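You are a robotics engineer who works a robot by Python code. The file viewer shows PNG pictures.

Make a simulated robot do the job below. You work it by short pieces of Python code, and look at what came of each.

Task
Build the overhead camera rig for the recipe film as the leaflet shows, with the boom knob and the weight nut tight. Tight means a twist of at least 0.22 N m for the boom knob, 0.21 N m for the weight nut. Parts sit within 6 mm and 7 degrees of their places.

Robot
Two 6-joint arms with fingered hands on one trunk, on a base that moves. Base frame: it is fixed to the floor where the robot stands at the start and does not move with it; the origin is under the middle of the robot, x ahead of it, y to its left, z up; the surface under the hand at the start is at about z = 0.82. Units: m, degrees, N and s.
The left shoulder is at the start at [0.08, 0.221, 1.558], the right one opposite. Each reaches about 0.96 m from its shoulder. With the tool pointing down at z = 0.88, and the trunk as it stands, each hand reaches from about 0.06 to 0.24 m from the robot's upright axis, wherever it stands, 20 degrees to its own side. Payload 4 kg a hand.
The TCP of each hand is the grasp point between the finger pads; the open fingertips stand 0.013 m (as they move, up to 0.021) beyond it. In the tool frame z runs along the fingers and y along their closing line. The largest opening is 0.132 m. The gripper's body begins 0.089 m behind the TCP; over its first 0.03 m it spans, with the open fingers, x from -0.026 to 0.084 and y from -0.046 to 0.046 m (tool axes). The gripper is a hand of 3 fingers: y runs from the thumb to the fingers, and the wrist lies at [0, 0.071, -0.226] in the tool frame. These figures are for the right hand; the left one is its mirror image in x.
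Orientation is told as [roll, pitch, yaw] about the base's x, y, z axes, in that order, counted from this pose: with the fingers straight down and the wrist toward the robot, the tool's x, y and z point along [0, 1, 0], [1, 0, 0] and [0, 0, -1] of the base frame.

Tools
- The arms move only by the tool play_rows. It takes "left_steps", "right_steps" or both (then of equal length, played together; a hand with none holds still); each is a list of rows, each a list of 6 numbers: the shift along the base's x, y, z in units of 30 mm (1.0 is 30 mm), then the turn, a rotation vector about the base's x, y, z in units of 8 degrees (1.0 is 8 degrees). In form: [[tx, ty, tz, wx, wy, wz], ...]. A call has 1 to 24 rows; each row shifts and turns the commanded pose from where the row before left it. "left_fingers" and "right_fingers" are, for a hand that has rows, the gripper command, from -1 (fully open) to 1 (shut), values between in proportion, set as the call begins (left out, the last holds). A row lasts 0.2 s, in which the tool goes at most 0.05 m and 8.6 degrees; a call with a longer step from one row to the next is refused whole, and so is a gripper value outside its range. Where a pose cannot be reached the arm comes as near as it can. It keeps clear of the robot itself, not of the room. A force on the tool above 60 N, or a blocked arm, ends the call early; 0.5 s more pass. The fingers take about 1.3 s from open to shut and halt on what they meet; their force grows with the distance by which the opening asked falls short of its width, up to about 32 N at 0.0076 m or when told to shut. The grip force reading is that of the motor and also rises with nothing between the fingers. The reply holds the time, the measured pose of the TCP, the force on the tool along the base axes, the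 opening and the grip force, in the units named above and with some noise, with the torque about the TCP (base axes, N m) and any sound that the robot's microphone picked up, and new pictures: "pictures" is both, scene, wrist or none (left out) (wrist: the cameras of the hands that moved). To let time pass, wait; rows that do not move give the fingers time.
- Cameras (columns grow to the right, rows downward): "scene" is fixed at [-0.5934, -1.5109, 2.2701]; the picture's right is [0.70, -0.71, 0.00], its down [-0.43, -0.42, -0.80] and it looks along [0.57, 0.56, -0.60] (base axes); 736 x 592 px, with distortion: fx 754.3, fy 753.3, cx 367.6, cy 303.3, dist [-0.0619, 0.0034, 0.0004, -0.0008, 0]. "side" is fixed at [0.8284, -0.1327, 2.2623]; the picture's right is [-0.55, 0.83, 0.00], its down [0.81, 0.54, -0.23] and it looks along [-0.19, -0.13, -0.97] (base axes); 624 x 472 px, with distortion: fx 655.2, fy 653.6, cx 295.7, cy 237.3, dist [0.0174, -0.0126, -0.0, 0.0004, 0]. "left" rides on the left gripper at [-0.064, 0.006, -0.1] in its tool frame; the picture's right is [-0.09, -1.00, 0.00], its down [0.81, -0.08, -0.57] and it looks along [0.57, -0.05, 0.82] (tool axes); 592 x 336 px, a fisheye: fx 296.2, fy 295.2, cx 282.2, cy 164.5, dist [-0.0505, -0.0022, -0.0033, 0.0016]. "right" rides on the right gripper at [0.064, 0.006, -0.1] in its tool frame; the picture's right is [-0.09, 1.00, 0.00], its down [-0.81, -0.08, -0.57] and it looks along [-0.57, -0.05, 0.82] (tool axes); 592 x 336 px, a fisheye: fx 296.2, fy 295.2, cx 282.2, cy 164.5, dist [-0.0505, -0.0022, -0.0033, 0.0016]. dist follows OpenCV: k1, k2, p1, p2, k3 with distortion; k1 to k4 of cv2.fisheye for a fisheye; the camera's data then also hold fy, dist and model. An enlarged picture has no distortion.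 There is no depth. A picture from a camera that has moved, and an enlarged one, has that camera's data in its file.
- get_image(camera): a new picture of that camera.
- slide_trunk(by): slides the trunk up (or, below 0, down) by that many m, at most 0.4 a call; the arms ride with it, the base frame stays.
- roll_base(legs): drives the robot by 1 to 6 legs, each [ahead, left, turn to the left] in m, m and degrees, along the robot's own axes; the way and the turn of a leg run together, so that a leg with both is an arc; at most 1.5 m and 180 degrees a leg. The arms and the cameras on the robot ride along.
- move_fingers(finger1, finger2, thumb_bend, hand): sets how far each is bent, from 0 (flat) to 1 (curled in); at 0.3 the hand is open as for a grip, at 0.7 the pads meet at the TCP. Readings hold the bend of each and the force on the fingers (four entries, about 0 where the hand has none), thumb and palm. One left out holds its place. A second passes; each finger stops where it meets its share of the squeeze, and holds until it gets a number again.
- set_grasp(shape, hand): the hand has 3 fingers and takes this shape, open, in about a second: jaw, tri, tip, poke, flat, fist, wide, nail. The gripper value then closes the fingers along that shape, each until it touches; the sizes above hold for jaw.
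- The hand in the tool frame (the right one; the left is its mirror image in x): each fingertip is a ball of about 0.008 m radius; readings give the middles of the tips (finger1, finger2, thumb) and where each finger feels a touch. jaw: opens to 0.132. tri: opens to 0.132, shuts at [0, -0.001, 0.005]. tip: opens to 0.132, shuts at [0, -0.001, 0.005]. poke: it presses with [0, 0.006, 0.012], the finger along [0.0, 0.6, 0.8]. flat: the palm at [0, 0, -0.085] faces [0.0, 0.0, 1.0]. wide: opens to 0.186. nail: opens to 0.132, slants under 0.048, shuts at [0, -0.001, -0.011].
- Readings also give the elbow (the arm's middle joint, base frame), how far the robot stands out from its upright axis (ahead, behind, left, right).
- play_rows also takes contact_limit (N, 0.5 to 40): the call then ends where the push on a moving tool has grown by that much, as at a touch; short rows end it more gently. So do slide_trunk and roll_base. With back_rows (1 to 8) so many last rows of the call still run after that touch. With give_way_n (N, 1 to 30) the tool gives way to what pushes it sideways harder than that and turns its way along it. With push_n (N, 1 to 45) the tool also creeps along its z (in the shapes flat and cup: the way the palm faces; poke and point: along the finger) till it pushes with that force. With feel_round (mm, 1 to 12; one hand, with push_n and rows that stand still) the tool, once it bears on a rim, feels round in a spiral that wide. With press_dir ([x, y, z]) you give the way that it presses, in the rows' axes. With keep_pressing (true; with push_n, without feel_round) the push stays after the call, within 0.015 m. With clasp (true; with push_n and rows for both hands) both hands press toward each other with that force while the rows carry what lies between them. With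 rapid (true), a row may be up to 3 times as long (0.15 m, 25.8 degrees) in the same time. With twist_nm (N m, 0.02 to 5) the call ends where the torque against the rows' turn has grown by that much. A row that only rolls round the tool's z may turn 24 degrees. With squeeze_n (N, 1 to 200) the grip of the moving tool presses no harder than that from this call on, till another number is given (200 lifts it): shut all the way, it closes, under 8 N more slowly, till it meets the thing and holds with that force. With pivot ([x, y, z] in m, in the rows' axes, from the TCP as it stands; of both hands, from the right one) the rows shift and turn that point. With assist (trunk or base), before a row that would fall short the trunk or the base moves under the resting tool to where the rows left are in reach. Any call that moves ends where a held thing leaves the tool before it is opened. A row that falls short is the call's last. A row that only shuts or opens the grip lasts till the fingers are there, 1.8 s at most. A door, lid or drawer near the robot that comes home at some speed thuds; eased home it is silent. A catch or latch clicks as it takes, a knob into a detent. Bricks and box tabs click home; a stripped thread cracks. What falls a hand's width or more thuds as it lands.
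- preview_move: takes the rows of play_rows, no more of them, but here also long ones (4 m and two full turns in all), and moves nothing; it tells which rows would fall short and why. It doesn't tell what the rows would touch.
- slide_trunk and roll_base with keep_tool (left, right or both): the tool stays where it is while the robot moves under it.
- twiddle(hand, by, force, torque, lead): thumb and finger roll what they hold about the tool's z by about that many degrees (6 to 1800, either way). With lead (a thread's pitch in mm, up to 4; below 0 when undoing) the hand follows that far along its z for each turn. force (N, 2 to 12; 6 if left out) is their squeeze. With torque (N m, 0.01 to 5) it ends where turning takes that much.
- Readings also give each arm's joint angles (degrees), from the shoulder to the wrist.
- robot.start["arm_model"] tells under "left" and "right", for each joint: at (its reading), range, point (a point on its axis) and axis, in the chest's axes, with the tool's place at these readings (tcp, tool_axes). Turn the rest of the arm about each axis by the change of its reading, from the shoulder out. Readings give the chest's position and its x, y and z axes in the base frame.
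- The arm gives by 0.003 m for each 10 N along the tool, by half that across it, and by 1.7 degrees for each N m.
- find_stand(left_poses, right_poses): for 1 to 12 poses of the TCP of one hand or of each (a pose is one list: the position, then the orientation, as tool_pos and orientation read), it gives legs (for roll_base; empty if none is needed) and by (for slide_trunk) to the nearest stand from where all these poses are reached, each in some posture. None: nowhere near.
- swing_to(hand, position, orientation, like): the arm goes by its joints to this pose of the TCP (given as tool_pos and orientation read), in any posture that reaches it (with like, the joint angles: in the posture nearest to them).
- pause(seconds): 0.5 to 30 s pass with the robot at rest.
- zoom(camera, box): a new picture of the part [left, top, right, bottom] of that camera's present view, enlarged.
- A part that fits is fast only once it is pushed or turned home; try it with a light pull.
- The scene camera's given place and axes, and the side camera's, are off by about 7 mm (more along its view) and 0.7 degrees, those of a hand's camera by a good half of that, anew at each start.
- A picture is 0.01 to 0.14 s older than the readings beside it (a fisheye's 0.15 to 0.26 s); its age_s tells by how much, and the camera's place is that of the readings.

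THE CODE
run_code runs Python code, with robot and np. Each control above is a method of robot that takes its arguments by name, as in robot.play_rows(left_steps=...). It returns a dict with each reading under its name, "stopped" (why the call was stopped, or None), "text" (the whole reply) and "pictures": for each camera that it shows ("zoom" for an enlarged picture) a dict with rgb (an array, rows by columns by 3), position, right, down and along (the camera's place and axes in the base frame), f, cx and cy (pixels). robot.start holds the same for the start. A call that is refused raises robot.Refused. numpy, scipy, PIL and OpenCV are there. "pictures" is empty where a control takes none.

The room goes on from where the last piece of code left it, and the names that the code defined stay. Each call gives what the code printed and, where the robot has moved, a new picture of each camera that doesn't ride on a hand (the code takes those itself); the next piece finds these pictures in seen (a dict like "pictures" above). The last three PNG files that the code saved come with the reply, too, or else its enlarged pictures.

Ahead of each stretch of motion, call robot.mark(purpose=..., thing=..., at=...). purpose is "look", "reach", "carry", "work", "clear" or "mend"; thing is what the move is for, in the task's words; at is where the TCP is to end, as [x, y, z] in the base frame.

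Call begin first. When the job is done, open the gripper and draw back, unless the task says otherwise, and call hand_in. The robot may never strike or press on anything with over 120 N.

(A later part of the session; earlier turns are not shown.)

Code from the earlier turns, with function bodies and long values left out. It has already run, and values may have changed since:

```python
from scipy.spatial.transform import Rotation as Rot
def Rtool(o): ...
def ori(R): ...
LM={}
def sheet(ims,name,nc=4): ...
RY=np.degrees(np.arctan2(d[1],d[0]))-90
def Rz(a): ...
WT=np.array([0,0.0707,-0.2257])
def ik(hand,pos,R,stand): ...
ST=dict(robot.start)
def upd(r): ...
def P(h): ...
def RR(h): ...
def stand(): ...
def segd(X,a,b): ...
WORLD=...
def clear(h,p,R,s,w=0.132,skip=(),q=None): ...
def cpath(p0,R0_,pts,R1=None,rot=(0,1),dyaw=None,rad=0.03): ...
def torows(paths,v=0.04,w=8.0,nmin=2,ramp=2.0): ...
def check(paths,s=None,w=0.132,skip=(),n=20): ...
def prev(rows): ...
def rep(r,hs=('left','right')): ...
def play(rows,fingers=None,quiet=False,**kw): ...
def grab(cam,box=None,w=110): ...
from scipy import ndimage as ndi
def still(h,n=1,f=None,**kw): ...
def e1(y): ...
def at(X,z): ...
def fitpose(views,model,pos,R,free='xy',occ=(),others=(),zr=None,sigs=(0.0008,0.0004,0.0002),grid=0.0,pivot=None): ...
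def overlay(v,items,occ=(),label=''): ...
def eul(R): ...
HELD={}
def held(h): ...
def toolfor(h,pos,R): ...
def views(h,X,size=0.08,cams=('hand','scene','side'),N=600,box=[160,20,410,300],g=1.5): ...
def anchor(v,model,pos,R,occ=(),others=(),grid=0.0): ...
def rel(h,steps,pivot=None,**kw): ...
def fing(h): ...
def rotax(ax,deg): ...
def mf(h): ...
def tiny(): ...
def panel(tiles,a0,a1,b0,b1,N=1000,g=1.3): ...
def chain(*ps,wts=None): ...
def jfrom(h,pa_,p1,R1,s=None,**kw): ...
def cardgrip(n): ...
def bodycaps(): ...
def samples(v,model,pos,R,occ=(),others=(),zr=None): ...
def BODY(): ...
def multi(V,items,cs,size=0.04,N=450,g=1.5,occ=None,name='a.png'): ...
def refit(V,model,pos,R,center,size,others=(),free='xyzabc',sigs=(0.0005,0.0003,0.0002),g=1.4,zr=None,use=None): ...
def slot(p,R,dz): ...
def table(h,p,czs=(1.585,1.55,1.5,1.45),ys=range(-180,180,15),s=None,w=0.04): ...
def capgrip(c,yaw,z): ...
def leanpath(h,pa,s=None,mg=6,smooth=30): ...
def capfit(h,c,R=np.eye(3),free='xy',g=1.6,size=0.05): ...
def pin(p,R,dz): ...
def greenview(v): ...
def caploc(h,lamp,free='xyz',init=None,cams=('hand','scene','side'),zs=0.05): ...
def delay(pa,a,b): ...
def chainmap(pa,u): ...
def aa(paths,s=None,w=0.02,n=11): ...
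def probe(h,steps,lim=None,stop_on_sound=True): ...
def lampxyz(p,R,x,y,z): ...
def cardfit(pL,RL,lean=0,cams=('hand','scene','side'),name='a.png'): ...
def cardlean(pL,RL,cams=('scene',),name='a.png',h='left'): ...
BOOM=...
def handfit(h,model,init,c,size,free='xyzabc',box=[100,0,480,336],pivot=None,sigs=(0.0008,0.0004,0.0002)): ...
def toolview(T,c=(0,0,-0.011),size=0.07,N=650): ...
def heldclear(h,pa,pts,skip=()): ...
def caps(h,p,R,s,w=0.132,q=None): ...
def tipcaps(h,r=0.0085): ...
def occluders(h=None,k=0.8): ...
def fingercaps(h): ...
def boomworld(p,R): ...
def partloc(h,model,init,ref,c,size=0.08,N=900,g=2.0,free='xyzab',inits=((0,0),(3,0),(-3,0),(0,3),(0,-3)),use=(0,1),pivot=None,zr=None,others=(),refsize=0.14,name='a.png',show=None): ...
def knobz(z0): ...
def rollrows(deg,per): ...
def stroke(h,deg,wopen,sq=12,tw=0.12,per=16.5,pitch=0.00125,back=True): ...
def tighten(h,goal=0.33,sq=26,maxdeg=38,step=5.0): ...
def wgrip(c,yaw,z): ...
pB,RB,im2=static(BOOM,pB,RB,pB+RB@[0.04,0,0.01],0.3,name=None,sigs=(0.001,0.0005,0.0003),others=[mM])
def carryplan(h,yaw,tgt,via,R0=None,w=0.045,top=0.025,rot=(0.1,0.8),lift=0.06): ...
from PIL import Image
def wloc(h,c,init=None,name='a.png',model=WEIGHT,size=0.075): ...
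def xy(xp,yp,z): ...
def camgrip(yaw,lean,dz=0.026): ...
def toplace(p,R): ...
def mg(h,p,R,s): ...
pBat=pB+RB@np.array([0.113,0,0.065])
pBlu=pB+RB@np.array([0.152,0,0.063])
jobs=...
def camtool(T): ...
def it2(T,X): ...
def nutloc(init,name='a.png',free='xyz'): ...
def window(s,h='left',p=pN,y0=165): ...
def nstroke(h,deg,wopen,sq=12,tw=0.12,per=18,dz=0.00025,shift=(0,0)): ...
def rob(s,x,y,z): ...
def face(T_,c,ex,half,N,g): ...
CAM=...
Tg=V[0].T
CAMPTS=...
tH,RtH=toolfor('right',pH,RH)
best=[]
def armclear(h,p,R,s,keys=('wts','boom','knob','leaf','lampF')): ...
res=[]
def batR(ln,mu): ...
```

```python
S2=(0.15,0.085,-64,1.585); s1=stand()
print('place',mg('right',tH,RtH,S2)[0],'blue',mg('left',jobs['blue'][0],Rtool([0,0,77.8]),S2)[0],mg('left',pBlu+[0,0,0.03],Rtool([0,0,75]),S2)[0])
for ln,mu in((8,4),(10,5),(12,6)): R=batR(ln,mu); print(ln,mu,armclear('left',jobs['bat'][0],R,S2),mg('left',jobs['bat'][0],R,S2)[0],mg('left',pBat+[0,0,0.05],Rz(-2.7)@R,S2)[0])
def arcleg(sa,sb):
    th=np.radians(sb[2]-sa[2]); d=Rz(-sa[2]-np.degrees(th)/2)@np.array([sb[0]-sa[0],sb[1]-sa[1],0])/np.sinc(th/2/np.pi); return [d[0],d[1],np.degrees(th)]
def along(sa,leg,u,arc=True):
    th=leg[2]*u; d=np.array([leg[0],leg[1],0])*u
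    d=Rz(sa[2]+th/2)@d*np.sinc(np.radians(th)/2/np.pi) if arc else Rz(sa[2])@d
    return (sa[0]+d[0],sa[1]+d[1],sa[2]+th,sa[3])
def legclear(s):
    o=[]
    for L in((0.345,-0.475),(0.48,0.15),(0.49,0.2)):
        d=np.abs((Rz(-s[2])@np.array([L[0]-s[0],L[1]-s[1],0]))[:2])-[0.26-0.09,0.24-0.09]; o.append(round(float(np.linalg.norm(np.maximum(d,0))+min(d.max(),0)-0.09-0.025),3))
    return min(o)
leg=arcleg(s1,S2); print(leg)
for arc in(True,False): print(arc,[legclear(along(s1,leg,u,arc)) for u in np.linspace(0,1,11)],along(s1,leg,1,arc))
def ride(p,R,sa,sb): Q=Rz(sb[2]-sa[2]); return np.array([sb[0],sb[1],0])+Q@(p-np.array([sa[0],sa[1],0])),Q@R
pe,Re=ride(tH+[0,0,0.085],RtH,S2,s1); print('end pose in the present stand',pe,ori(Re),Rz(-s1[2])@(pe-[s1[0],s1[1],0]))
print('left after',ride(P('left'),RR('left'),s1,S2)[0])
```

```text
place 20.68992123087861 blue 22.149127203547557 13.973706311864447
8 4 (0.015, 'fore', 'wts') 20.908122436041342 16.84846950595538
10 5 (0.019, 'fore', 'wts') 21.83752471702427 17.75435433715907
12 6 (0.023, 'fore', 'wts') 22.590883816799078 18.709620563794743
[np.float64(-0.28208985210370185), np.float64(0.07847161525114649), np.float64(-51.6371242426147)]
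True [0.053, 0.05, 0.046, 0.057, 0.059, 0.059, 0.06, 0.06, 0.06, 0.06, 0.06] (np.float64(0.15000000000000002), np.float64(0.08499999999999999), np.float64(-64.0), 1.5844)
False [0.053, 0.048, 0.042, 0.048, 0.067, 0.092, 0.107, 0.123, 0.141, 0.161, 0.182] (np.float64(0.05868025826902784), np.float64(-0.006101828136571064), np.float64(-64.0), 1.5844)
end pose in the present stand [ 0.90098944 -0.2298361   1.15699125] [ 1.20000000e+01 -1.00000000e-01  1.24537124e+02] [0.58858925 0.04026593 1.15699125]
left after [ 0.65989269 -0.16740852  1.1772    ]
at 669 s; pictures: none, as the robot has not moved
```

```python
pre=rob(s1,0.53,0.0,1.165); Rpre=Re
p0=P('right'); v1=p0+[0,0,0.03]; v2=xy(0.85,-0.33,0.97); v3=xy(0.80,-0.25,1.10)
pa=cpath(p0,RR('right'),[v1,v2,v3,pre],Rpre,rot=(0.12,1.0),dyaw=226.8,rad=[0.015,0.06,0.06])
paC=leanpath('right',pa,mg=6)
check({'right':paC},w=0.07,n=40); print([clear('right',*paC[i],s1,0.07) for i in range(0,201,10)])
print([x[0] for x in heldclear('right',paC,CAMPTS)[::3]]); aa({'right':paC},w=0.07)
print('cam tilt',[round(np.degrees(np.arccos((R@HELD['right'][1])[2,2]))) for p,R in paC[::20]])
sw=[ride(pre,Rpre,s1,along(s1,leg,u)) for u in np.linspace(0,1,201)]
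print('sweep',min(heldclear('right',sw,CAMPTS)),min(clear('right',*sw[i],along(s1,leg,i/200),0.07) for i in range(0,201,20)),min(clear('left',*ride(P('left'),RR('left'),s1,along(s1,leg,u)),along(s1,leg,u),0.04) for u in np.linspace(0,1,11)))
rows=torows({'right':paC},0.035,7.5); prev(rows)
```

```text
lean max 43.8
right clear (0.021, 'cam', 'wall', 0) margin 4.1 Dmax 0.682 zmin 0.88 maxjump 8.0 end [ -35.   27.   89.  -45. -111. -125.]
arm-arm 0.11
[(0.021, 'cam', 'wall'), (0.023, 'cam', 'wall'), (0.032, 'palm', 'leaf'), (0.037, 'finger', 'leaf'), (0.046, 'finger', 'leaf'), (0.069, 'finger', 'leaf'), (0.067, 'fore', 'boom'), (0.07, 'fore', 'boom'), (0.076, 'fore', 'boom'), (0.085, 'fore', 'boom'), (0.093, 'fore', 'boom'), (0.099, 'fore', 'boom'), (0.103, 'fore', 'boom'), (0.098, 'tip', 'leaf'), (0.099, 'tip', 'leaf'), (0.1, 'tip', 'leaf'), (0.093, 'tip', 'leaf'), (0.079, 'tip', 'leaf'), (0.074, 'tip', 'leaf'), (0.071, 'tip', 'leaf'), (0.072, 'tip', 'leaf')]
[(0.06, 'wall'), (0.063, 'wall'), (0.068, 'leaf'), (0.074, 'leaf'), (0.091, 'leaf'), (0.099, 'leaf'), (0.103, 'leaf'), (0.103, 'leaf'), (0.101, 'leaf'), (0.089, 'leaf'), (0.079, 'leaf'), (0.068, 'leaf'), (0.057, 'leaf'), (0.049, 'leaf'), (0.046, 'leaf'), (0.046, 'leaf'), (0.049, 'leaf')]
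aa [np.float64(0.322), np.float64(0.322), np.float64(0.322), np.float64(0.322), np.float64(0.322), np.float64(0.322), np.float64(0.322), np.float64(0.279), np.float64(0.223), np.float64(0.159), np.float64(0.11)]
cam tilt [0, 0, 3, 17, 34, 42, 44, 43, 35, 18, 0]
sweep ((0.048, 'leaf'), 0, 1.104) (0.072, 'tip', 'leaf') (0.138, 'tip', 'leaf')
38 rows; every row is in reach
right fingertips at the last pose, as now bent (base frame): [[0.801, -0.229, 1.162], [0.82, -0.216, 1.157], [0.859, -0.292, 1.16]]
at 669 s; pictures: scene, side
```

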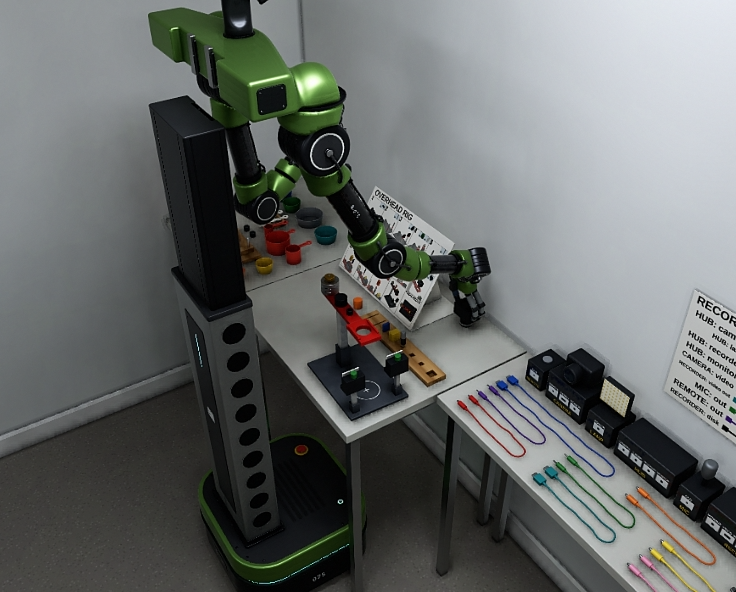

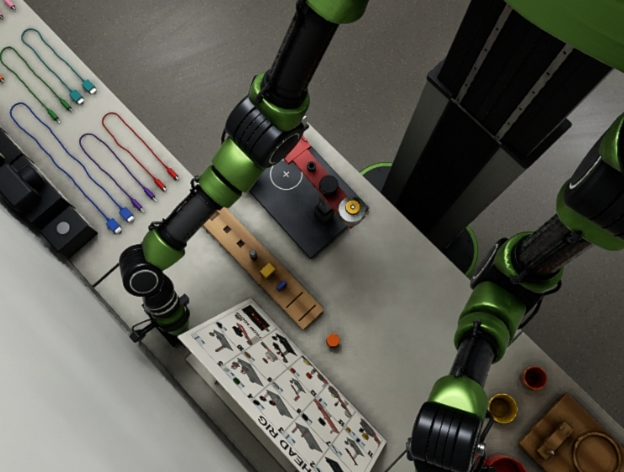

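```python
v2=xy(0.875,-0.325,0.925); v3=xy(0.86,-0.315,0.96); v4=xy(0.81,-0.23,1.12)
base=cpath(p0,RR('right'),[v1,v2,v3,v4,pre],RR('right'),rad=[0.015,0.03,0.04,0.06])
Ps=np.array([x[0] for x in base]); i2=np.argmin(np.linalg.norm(Ps-v2,axis=1)); i3=np.argmin(np.linalg.norm(Ps-v3,axis=1)); print(i2,i3)
u=np.linspace(0,1,201)
su=np.interp(u,[0,0.06,0.25,0.62,1.0],[0,14/200,i2/200,i3/200,1]); su=ndi.gaussian_filter1d(np.r_[2*su[0]-su[30:0:-1],su,2*su[-1]-su[-2:-32:-1]],7)[30:-30]
yw=np.interp(u,[0,0.1,0.72,1.0],[0,0,170,226.8]); yw=ndi.gaussian_filter1d(np.r_[np.zeros(30),yw,2*yw[-1]-yw[-2:-32:-1]],6)[30:-30]
wres=Rot.from_matrix(Rz(-226.8)@Rpre@RR('right').T).as_rotvec()
pa=[(np.array([np.interp(s_*200,np.arange(201),Ps[:,k]) for k in range(3)]),Rz(y)@Rot.from_rotvec(wres*t).as_matrix()@RR('right')) for s_,y,t in zip(su,yw,u)]
paC=leanpath('right',pa,mg=5)
check({'right':paC},w=0.07,n=40); print([clear('right',*paC[i],s1,0.07) for i in range(0,201,10)])
print([x[0]+(x[2],) for x in heldclear('right',paC,CAMPTS)[::3]]); aa({'right':paC},w=0.07)
print('cam tilt',[round(np.degrees(np.arccos((R@HELD['right'][1])[2,2]))) for p,R in paC[::20]])
rows=torows({'right':paC},0.035,8); prev(rows)
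```

```text
54 67
lean max 21.9
right clear (0.021, 'cam', 'wall', 0) margin 3.5 Dmax 0.682 zmin 0.88 maxjump 8.0 end [ -35.   27.   89.  -45. -111. -125.]
arm-arm 0.11
[(0.021, 'cam', 'wall'), (0.024, 'palm', 'leaf'), (0.042, 'cam', 'wall'), (0.051, 'finger', 'leaf'), (0.076, 'finger', 'leaf'), (0.087, 'fore', 'boom'), (0.083, 'fore', 'boom'), (0.084, 'fore', 'boom'), (0.087, 'fore', 'boom'), (0.091, 'fore', 'boom'), (0.093, 'fore', 'boom'), (0.095, 'fore', 'boom'), (0.091, 'finger', 'leaf'), (0.082, 'tip', 'leaf'), (0.073, 'tip', 'leaf'), (0.076, 'tip', 'leaf'), (0.093, 'tip', 'leaf'), (0.1, 'fore', 'knob'), (0.088, 'tip', 'leaf'), (0.075, 'tip', 'leaf'), (0.072, 'tip', 'leaf')]
[(0.06, 'wall', 0.819), (0.066, 'wall', 0.85), (0.078, 'leaf', 0.855), (0.093, 'wall', 0.858), (0.103, 'wall', 0.862), (0.107, 'wall', 0.87), (0.111, 'wall', 0.875), (0.117, 'wall', 0.88), (0.116, 'wall', 0.885), (0.11, 'leaf', 0.89), (0.102, 'leaf', 0.899), (0.087, 'leaf', 0.929), (0.076, 'leaf', 0.975), (0.075, 'leaf', 1.022), (0.065, 'leaf', 1.059), (0.055, 'leaf', 1.077), (0.051, 'leaf', 1.093)]
aa [np.float64(0.322), np.float64(0.322), np.float64(0.322), np.float64(0.322), np.float64(0.322), np.float64(0.322), np.float64(0.322), np.float64(0.318), np.float64(0.275), np.float64(0.193), np.float64(0.11)]
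cam tilt [0, 0, 5, 15, 21, 22, 21, 21, 22, 17, 0]
33 rows; every row is in reach
right fingertips at the last pose, as now bent (base frame): [[0.801, -0.229, 1.161], [0.82, -0.216, 1.156], [0.859, -0.292, 1.16]]
at 669 s; pictures: scene, side
```

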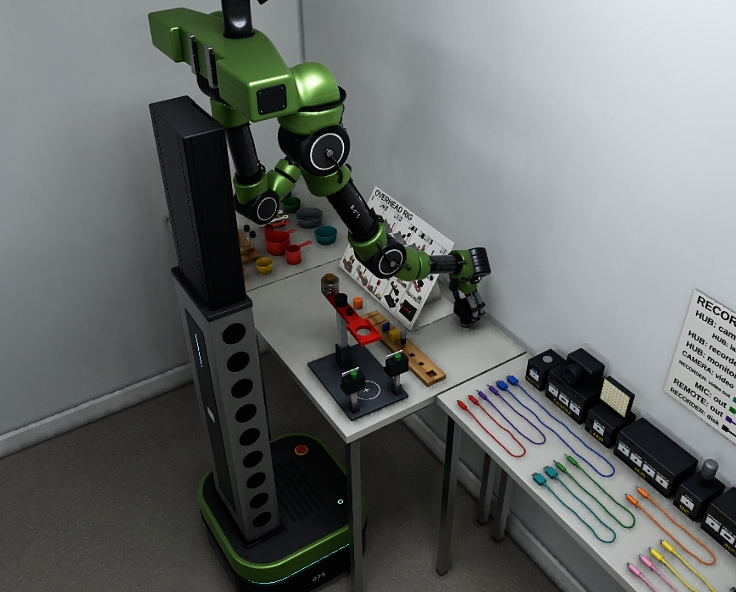

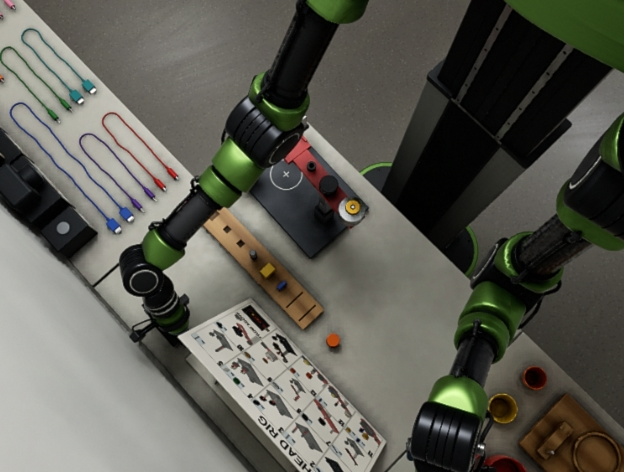

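```python
robot.mark(purpose='carry',thing='camera',at=tH.tolist())
r=play({'right':rows['right'][:9]}); 
if not r['stopped'] and ST['right_grip_force']>15:
    r=play({'right':rows['right'][9:]}); fing('right')
T2=grab('right'); a=toolview(Tg,(0,0,0.0),0.13,800); b=toolview(T2,(0,0,0.0),0.13,800)
Image.fromarray(np.hstack([a,b])).save('a.png')
```

```text
t 671.8 stopped None
 right [0.7881, -0.497, 0.9314] [20.4, -11.8, -50.8] F[0.0, -0.6, -2.9] T[0.01, 0.01, -0.01] w 0.0678 g 20.3
 right_touch: [[0.0123, 0.0383, 0.0045], [-0.0105, 0.038, 0.0057], [0.0006, -0.0363, 0.0042]] | right joints allow a turn about the tool's z of: [140.0, -190.0]
t 677.4 stopped None
 right [0.8369, -0.2555, 1.1644] [12.0, -0.1, 124.5] F[-0.1, 0.3, -1.9] T[-0.01, -0.01, -0.01] w 0.0678 g 19.7
 right_touch: [[0.0117, 0.0383, 0.0043], [-0.0109, 0.038, 0.0048], [-0.0003, -0.0359, 0.0036]] | right joints allow a turn about the tool's z of: [10.0, -60.0]
  tips [[0.0119, 0.0427, 0.0047], [-0.0123, 0.0428, 0.005], [0.0002, -0.0421, 0.0048]] forces [10.2, 10.1, 0.1, 0.0, 20.2, 0.1] bend [0.49, 0.49, 0.49]
at 677 s; pictures: scene, side, a.png
```

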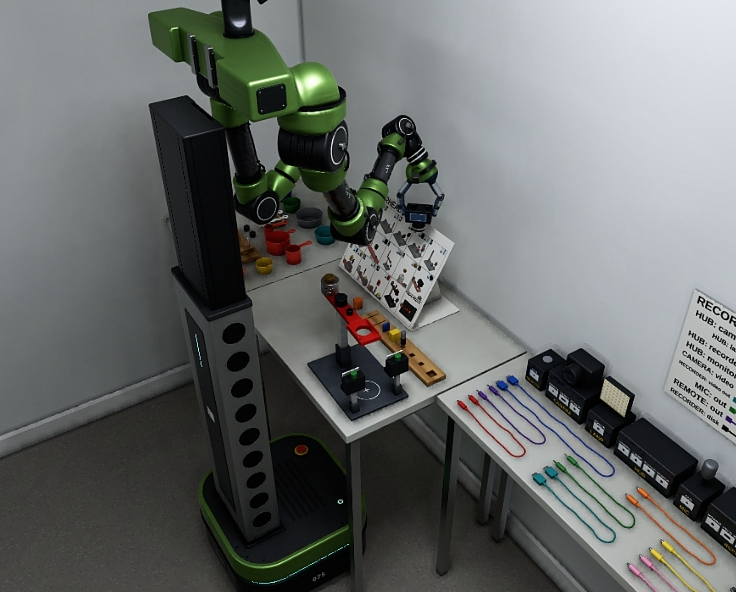

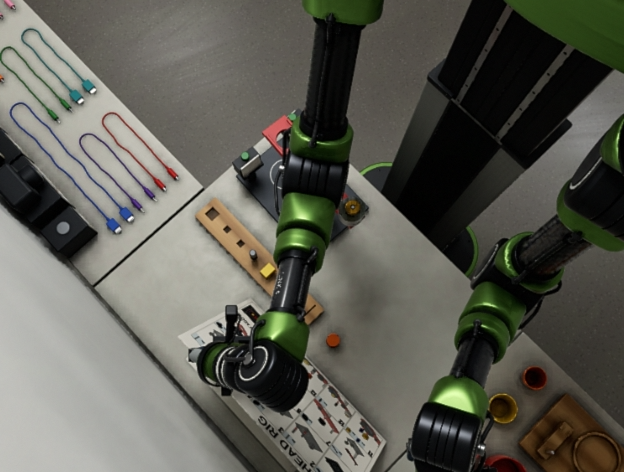

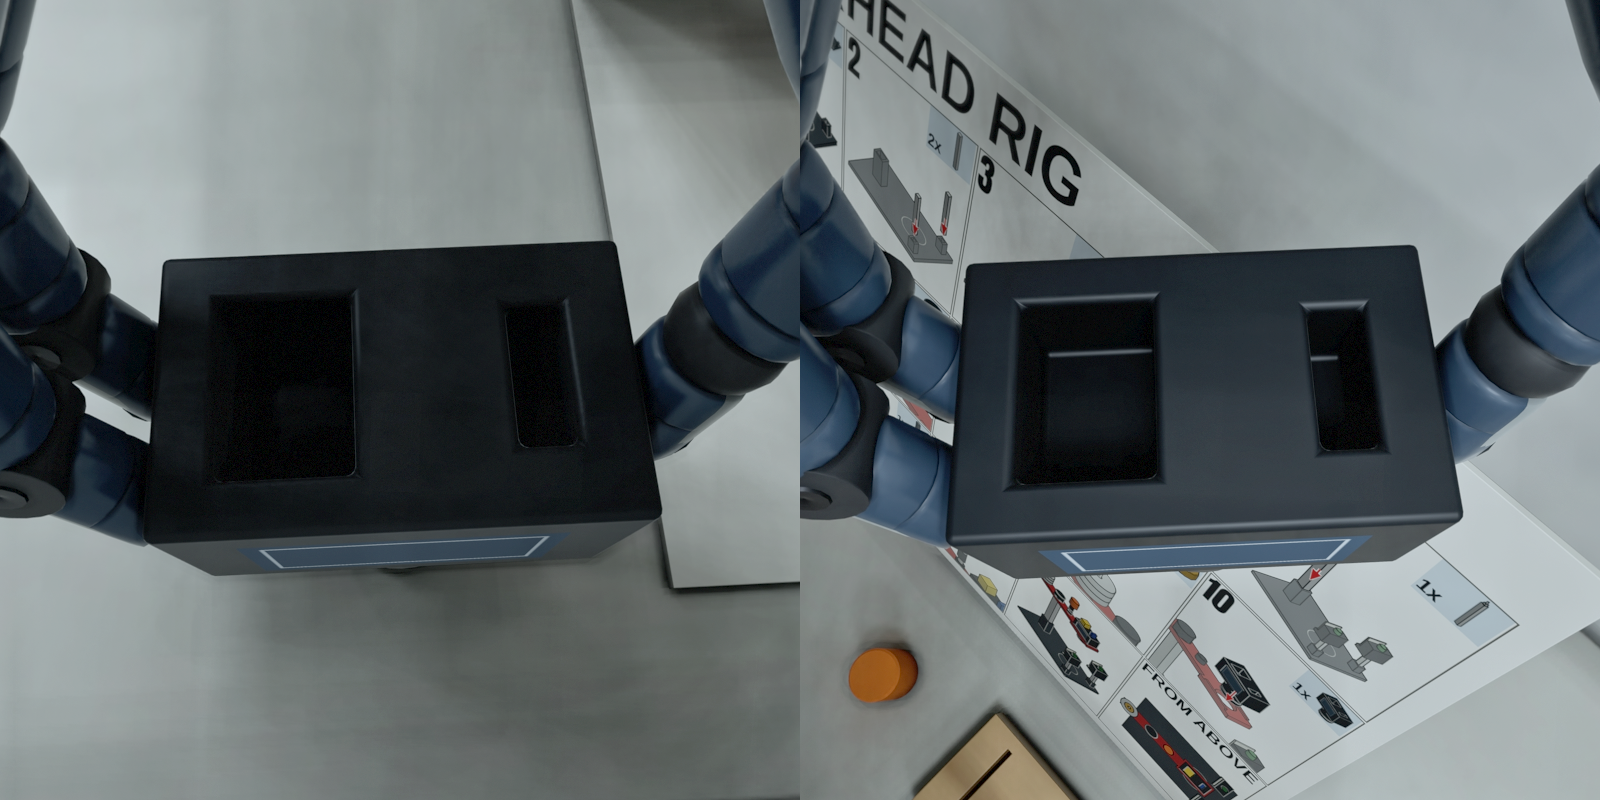

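```python
Wb=views('right',pB+RB@[0.07,0,0.01],0.26,('scene',),1000); Tb0=Wb[0].T
s1=stand(); leg=arcleg(s1,S2); print(leg)
r=upd(robot.roll_base(legs=[[float(x) for x in leg]])); rep(r); print(stand(),legclear(stand()))
cH=pB+RB@[0.09,0,0.01]
W=views('right',cH,0.24,('scene','side'),1000)
pB2,RB2=fitpose(W,BOOM,pB,RB,'xyzabc',occluders(),sigs=(0.0008,0.0004,0.0002)); print(pB2,eul(RB2),(pB2-pB)*1000)
sheet([overlay(v,[(BOOM,pB2,RB2)],occluders()) for v in W],'a.png',2)
```

```text
[np.float64(-0.28206617003546236), np.float64(0.07743722414127506), np.float64(-51.6371242426147)]
t 680.6 stopped None
 left [0.6643, -0.1608, 1.1792] [-0.1, 0.3, 169.1] F[-0.6, 0.5, -0.1] T[0.0, -0.01, -0.01] w 0.0398 g 0.0
 right [0.3953, -0.3928, 1.166] [11.8, -0.1, 73.9] F[0.5, 1.2, -2.0] T[0.01, -0.02, -0.01] w 0.0678 g 20.3
 right_touch: [[0.0117, 0.0368, 0.0049], [-0.0115, 0.0371, 0.0045], [0.0004, -0.0375, 0.0041]]
(np.float64(0.1524427557739652), np.float64(0.08167876356206676), np.float64(-62.93528899405832), 1.5847) 0.058
[ 0.48158716 -0.29904403  1.03123603] [   1.    -0.3 -106.9] [-0.16383214  1.76549822 -0.19052872]
at 681 s; pictures: scene, side, a.png
```

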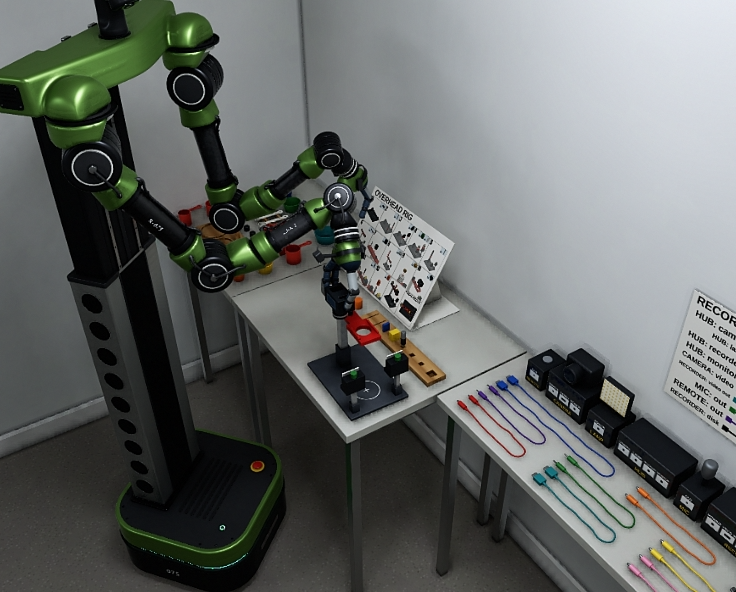

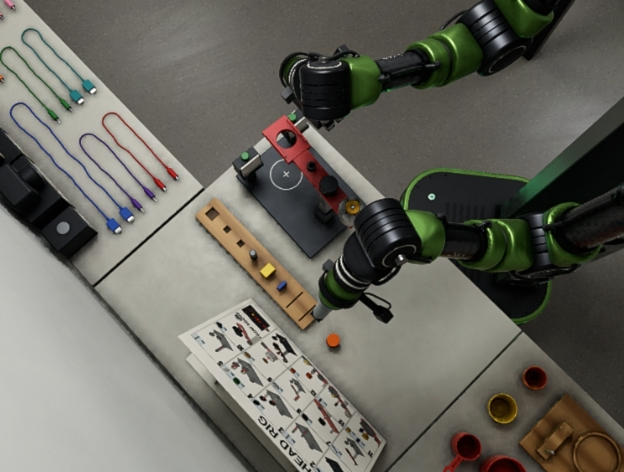

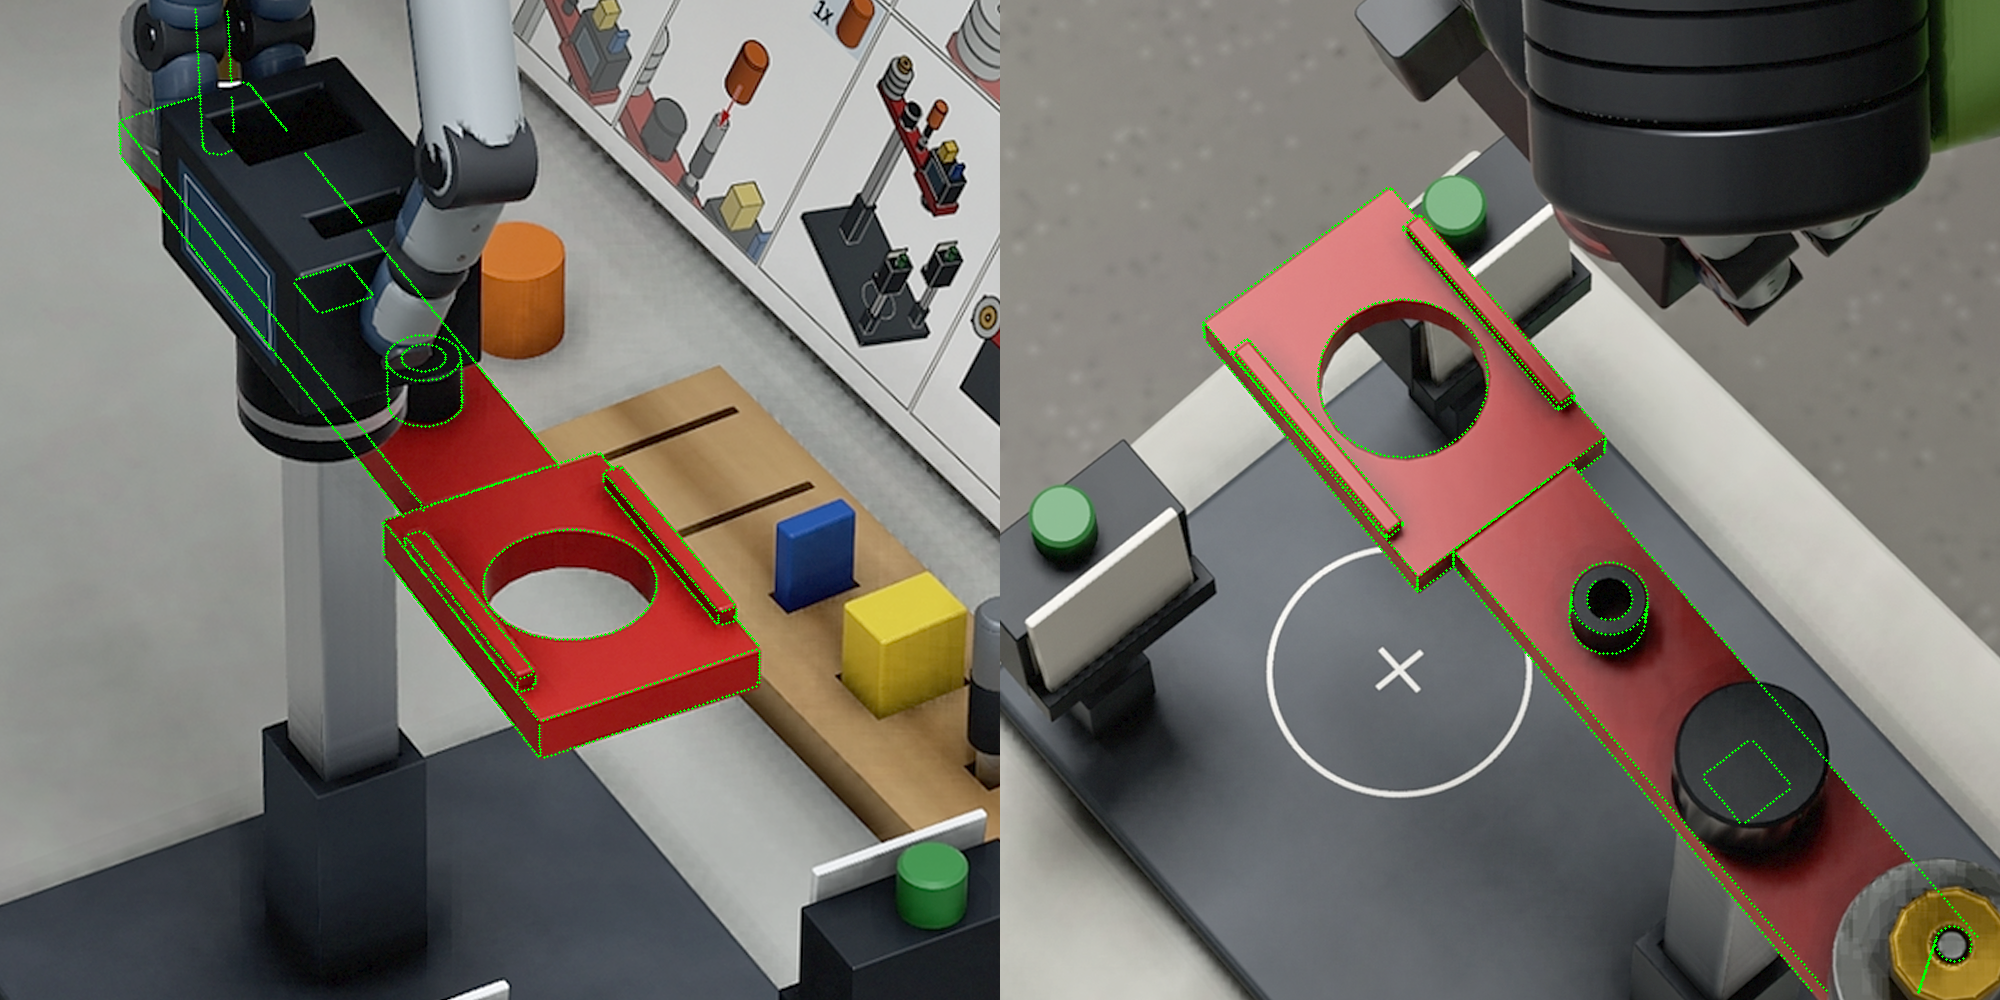

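```python
pB=pB2.copy(); RB=Rot.from_euler('xyz',[0.4,-0.3,-106.9],degrees=True).as_matrix(); bB=(BOOM,pB,RB); boomworld(pB,RB)
pH=pB+RB@np.array([0.1304,0,0.0114]); RH=RB@Rz(-90); print(pH)
tH,RtH=toolfor('right',pH,RH)
pa=cpath(P('right'),RR('right'),[tH+[0,0,0.06],tH+[0,0,0.037]],RtH,rad=[0.015]); check({'right':pa},w=0.07); print(min(heldclear('right',pa[:170],CAMPTS)))
rows=torows({'right':pa},0.03,8)
r=play({'right':np.vstack([rows['right'],np.zeros((2,6))])})
def camloc(init,name='a.png',free='xyzabc'):
    c=pH+[0,0,0.025]; W=views('right',c,0.14,('hand','scene','side'),1000,box=[60,0,540,336],g=2.2); oc=tipcaps('right',0.012)
    anchor(W[0],BOOM,pB,RB,oc,[(CAM,)+tuple(init)])
    p,R=fitpose(W,CAM,init[0],init[1],free,oc,[bB],sigs=(0.0008,0.0004,0.0002),pivot=(0,0,0.02))
    lens=p+R@[0,0,-0.031]; print('body',np.round(RH.T@(p-pH)*1000,2),'lens',np.round(RH.T@(lens-pH)*1000,2),'rot',np.round(np.degrees(Rot.from_matrix(RH.T@R).as_rotvec()),2))
    multi(W,[(CAM,p,R),bB],[c],0.135,660,2.2,occ=oc,name=name); return p,R,W
p_,R_,W=camloc(held('right'))
```

```text
[ 0.44362132 -0.42373057  1.04331836]
right clear (0.044, 'tip', 'boom', 200) margin 4.4 Dmax 0.64 zmin 1.11 maxjump 1.0 end [ -34.   35.   67.  -42. -100. -114.]
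arm-arm 0.11
((0.016, 'boom'), 168, 1.063)
t 682.8 stopped None
 right [0.4428, -0.4231, 1.1094] [11.6, 0.2, 72.9] F[0.1, -0.2, -3.5] T[0.01, 0.02, 0.04] w 0.0678 g 20.1
 left_mean force: [0.26, -0.03, -0.4] | right_mean force: [0.05, -0.11, -3.45] | right_touch: [[0.0125, 0.0359, 0.0048], [-0.0109, 0.037, 0.0052], [-0.0001, -0.0369, 0.0043]] | right joints allow a turn about the tool's z of: [30.0, -60.0]
anchor [-2.33  0.75  0.  ]
body [-0.06  0.05 34.46] lens [0.01 0.2  3.46] rot [ 0.27 -0.14  0.15]
at 683 s; pictures: scene, side, a.png
```

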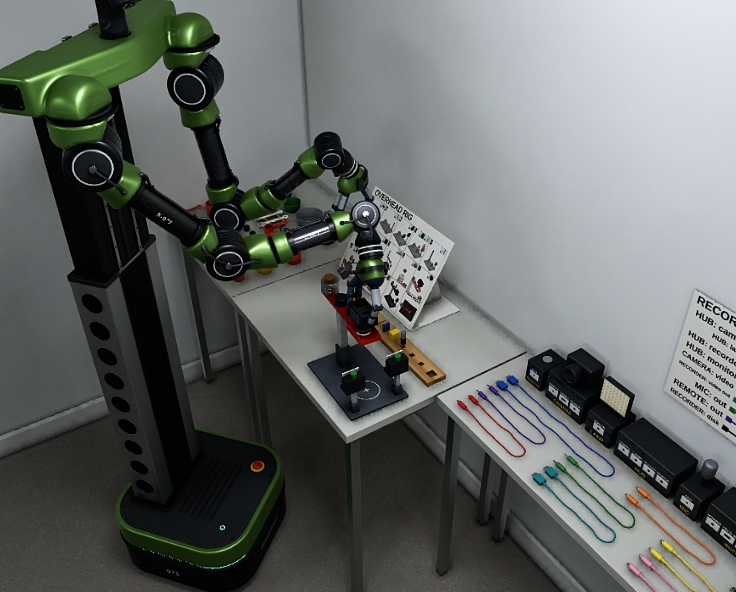

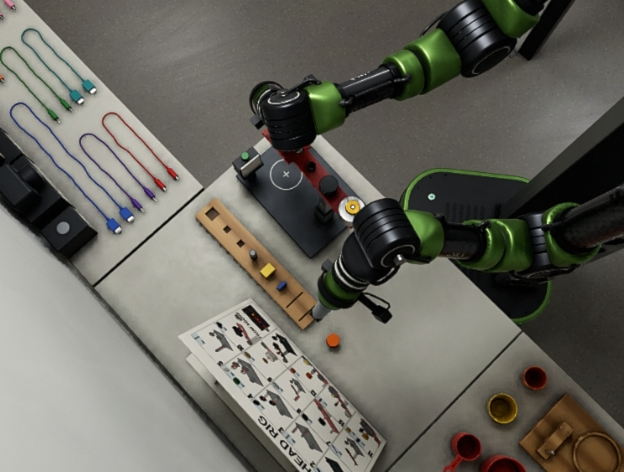

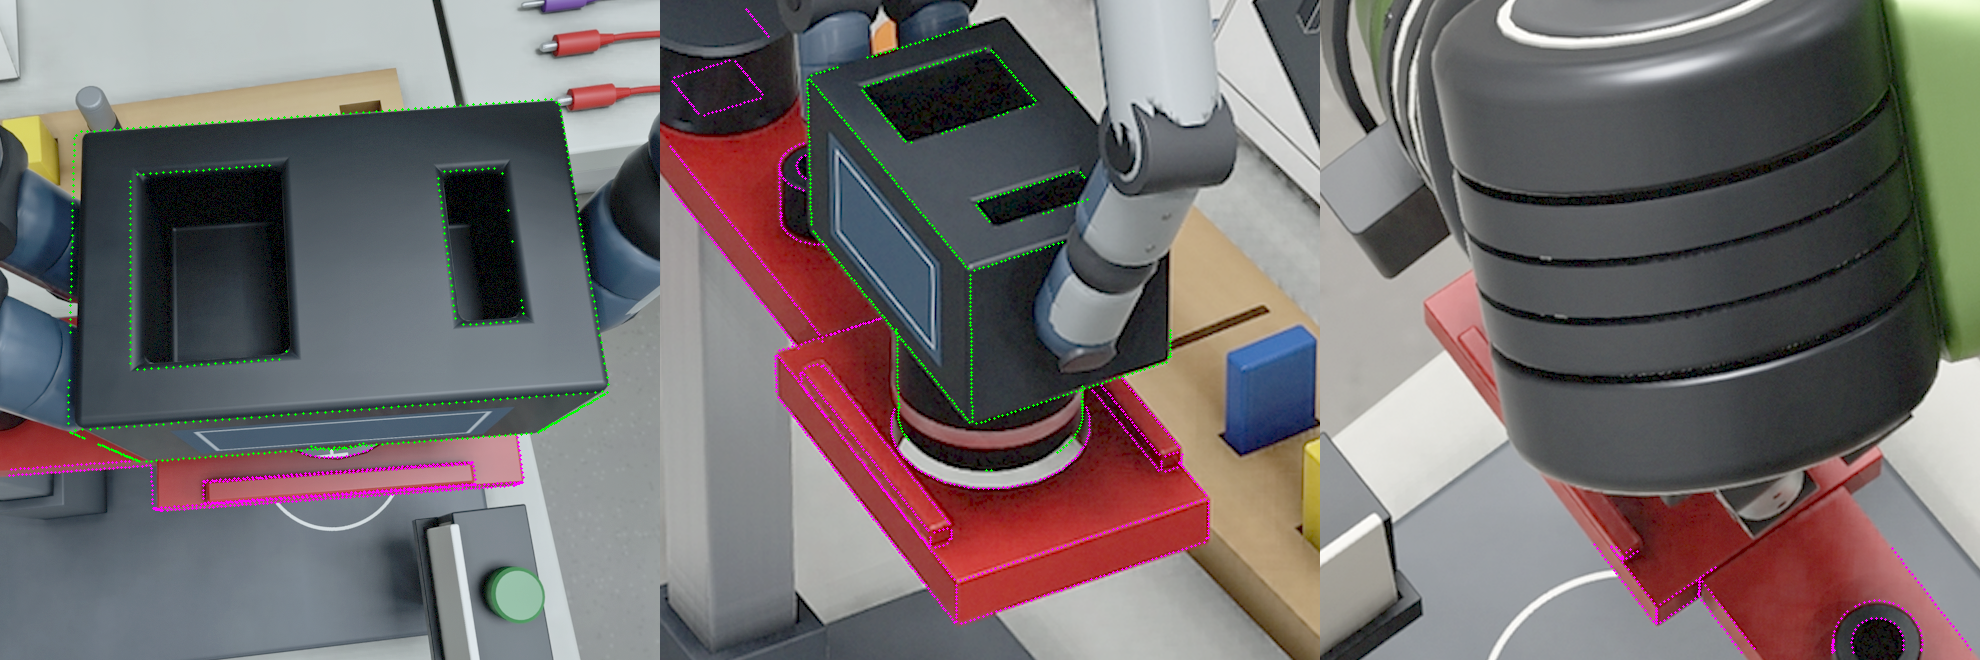

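```python
d=RH@np.array([0,-0.4,0])
r=rel('right',[((d[0],d[1],-2),None,1),((0,0,-28),None,6),((0,0,-6.5),None,4)],contact_limit=4.5)
r=still('right',2,quiet=True); print(mf('right'),ST['right_ft_torque'],[l for l in r['text'].split('\n') if 'heard' in l])
p_,R_,W=camloc((pH,RH))
```

```text
t 685.3 stopped None
 right [0.4418, -0.4232, 1.0745] [11.6, 0.2, 72.9] F[0.2, -0.7, 1.3] T[0.11, 0.0, 0.01] w 0.0677 g 20.2
 right_touch: [[0.0117, 0.0363, 0.0046], [-0.0121, 0.037, 0.005], [0.0001, -0.0367, 0.0038]] | right joints allow a turn about the tool's z of: [40.0, -60.0]
[-0.25 -1.52  0.97] [0.1, -0.04, 0.02] []
anchor [-0.92 -0.41  0.  ]
body [ 1.6   0.14 -0.45] lens [  2.15   0.28 -31.44] rot [ 0.26 -1.01 -0.1 ]
at 686 s; pictures: scene, side, a.png
```

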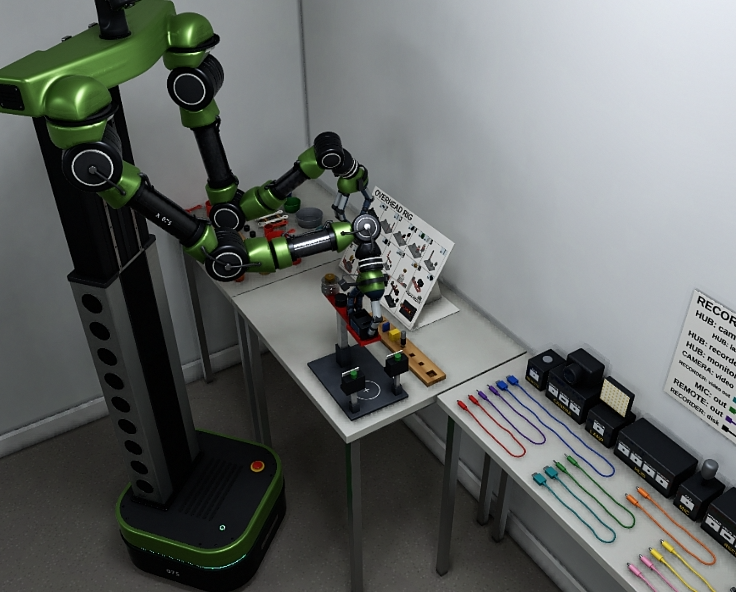

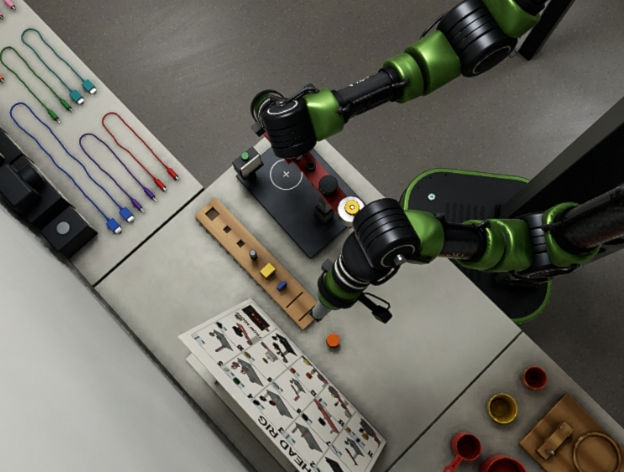

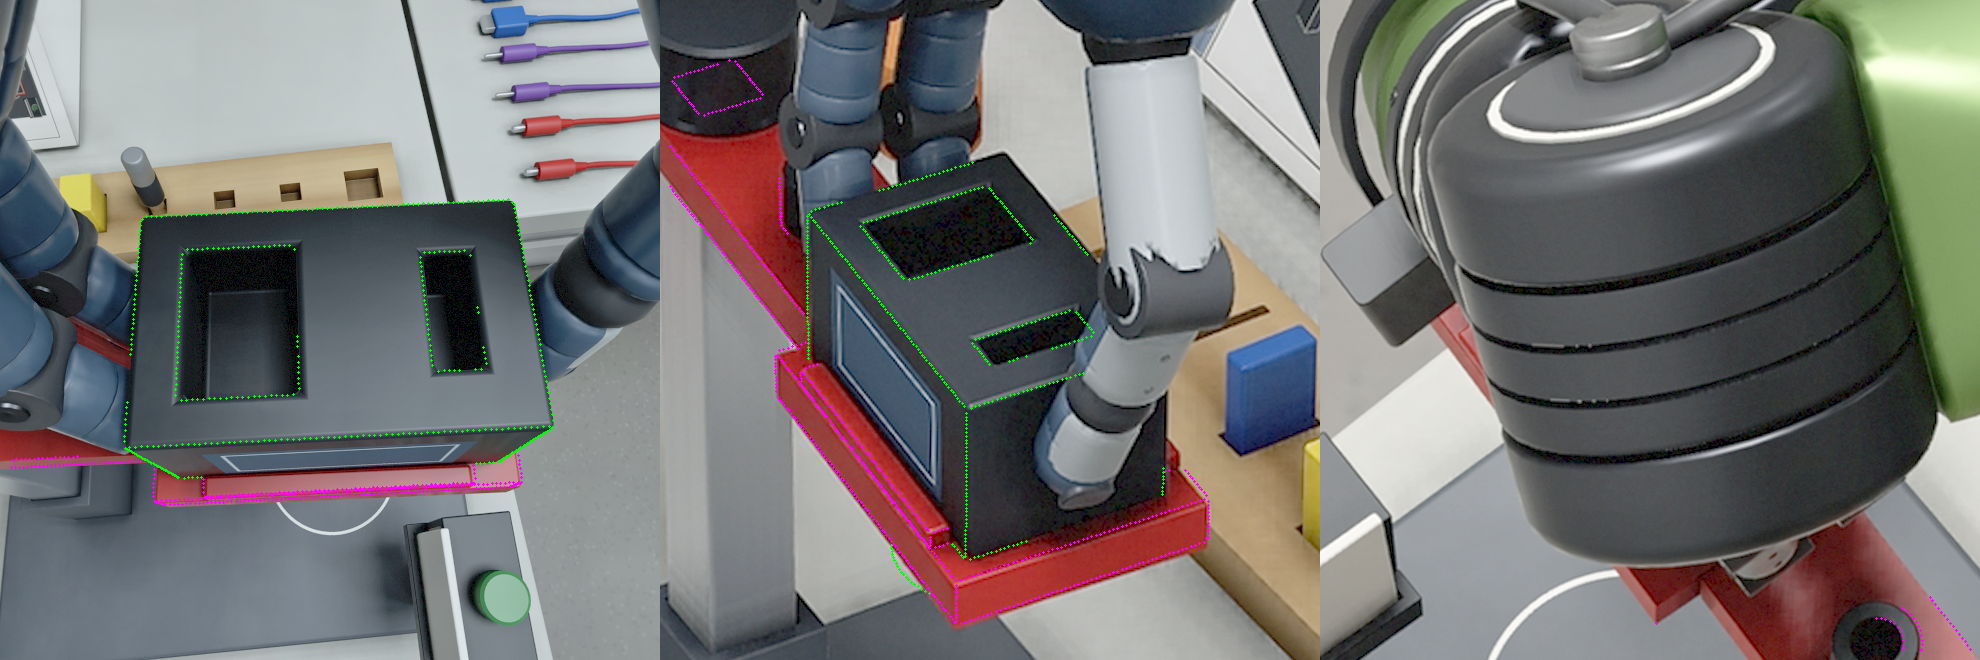

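```python
robot.mark(purpose='work',thing='camera',at=(P('right')-[0,0,0.002]).tolist())
probe('right',[-0.8,-0.8,-0.8,-0.8],lim=5.0); print(ST['right_ft_torque'])
```

```text
dz -0.8 z 1.0742 F [-0.39 -2.12  2.34] g 21.0  []
dz -0.8 z 1.0741 F [-0.85 -2.03  3.39] g 20.0  []
dz -0.8 z 1.0736 F [-0.41 -1.48  4.26] g 19.7  []
dz -0.8 z 1.0732 F [-0.83 -2.05  5.44] g 19.7  []
[0.27, -0.08, -0.01]
at 689 s; pictures: scene, side
```

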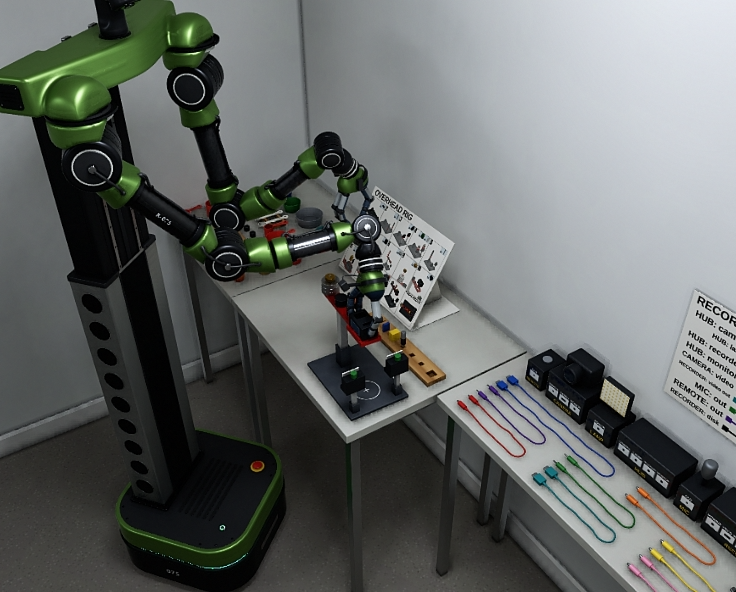

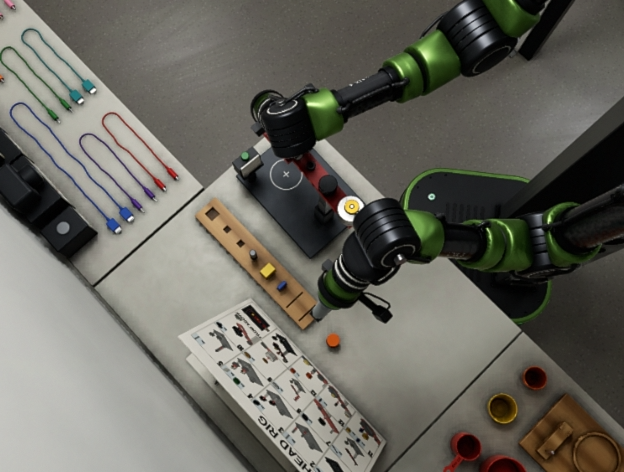

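```python
r=rel('right',[((0,0,3.9),None,2),((0,0,0),None,2)],quiet=True); print(mf('right'),ST['right_ft_torque'])
ax=at(pB,P('right')[2])
for i in range(3):
    sh=e1(-16)*(0.8)
    r=rel('right',[(sh,(0,0,0.75),2),((0,0,0),None,2)],pivot=ax,quiet=True); ax=ax+sh/1000
    print(ST['right_tool_pos'],ST['right_orientation'],mf('right'),ST['right_ft_torque'])
    if np.linalg.norm(mf('right')[:2])>3.5: break
def rigloc(name='a.png',size=0.26):
    c=pB+RB@[0.045,0,0.01]; W=views('right',c,size,('scene','side'),1000,g=1.8); oc=occluders()
    return W,oc
W,oc=rigloc()
pB2,RB2=fitpose(W,BOOM,pB,Rz(1.5)@RB,'xyzabc',oc,[(CAM,)+held('right')],sigs=(0.001,0.0006,0.0003,0.0002)); print(pB2,eul(RB2),'hole',pB2+RB2@[0.1304,0,0.0114],'cross',LM['cross'])
p_,R_=fitpose(W[:1],CAM,pB2+RB2@[0.1304,0,0.0114],RB2@Rz(-90),'xyc',oc,[(BOOM,pB2,RB2)],sigs=(0.0006,0.0003,0.0002)); print(RB2.T@(p_-pB2)*1000,eul(R_))
sheet([overlay(v,[(BOOM,pB2,RB2),(CAM,p_,R_)],oc) for v in W],'a.png',2)
```

```text
[-0.05 -0.06  0.21] [0.12, -0.05, 0.0]
[0.4437, -0.4252, 1.0729] [11.8, 0.0, 73.6] [ 0.09  0.47 -1.12] [0.03, 0.04, 0.0]
[0.4472, -0.4245, 1.0729] [11.6, 0.1, 74.3] [-0.41 -0.66 -1.32] [0.01, 0.01, 0.01]
[0.4502, -0.4257, 1.0729] [11.9, -0.1, 75.0] [-2.82  0.88 -0.16] [0.01, 0.02, 0.0]
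[ 0.48184028 -0.30008146  1.03124281] [ 2.000e-01  1.000e-01 -1.052e+02] hole [ 0.44760206 -0.42592364  1.04245042] cross [ 0.44900709 -0.42566739  0.83043288]
[129.50326638   1.30461018  11.39336638] [-1.000e-01  2.000e-01  1.646e+02]
at 692 s; pictures: scene, side, a.png
```

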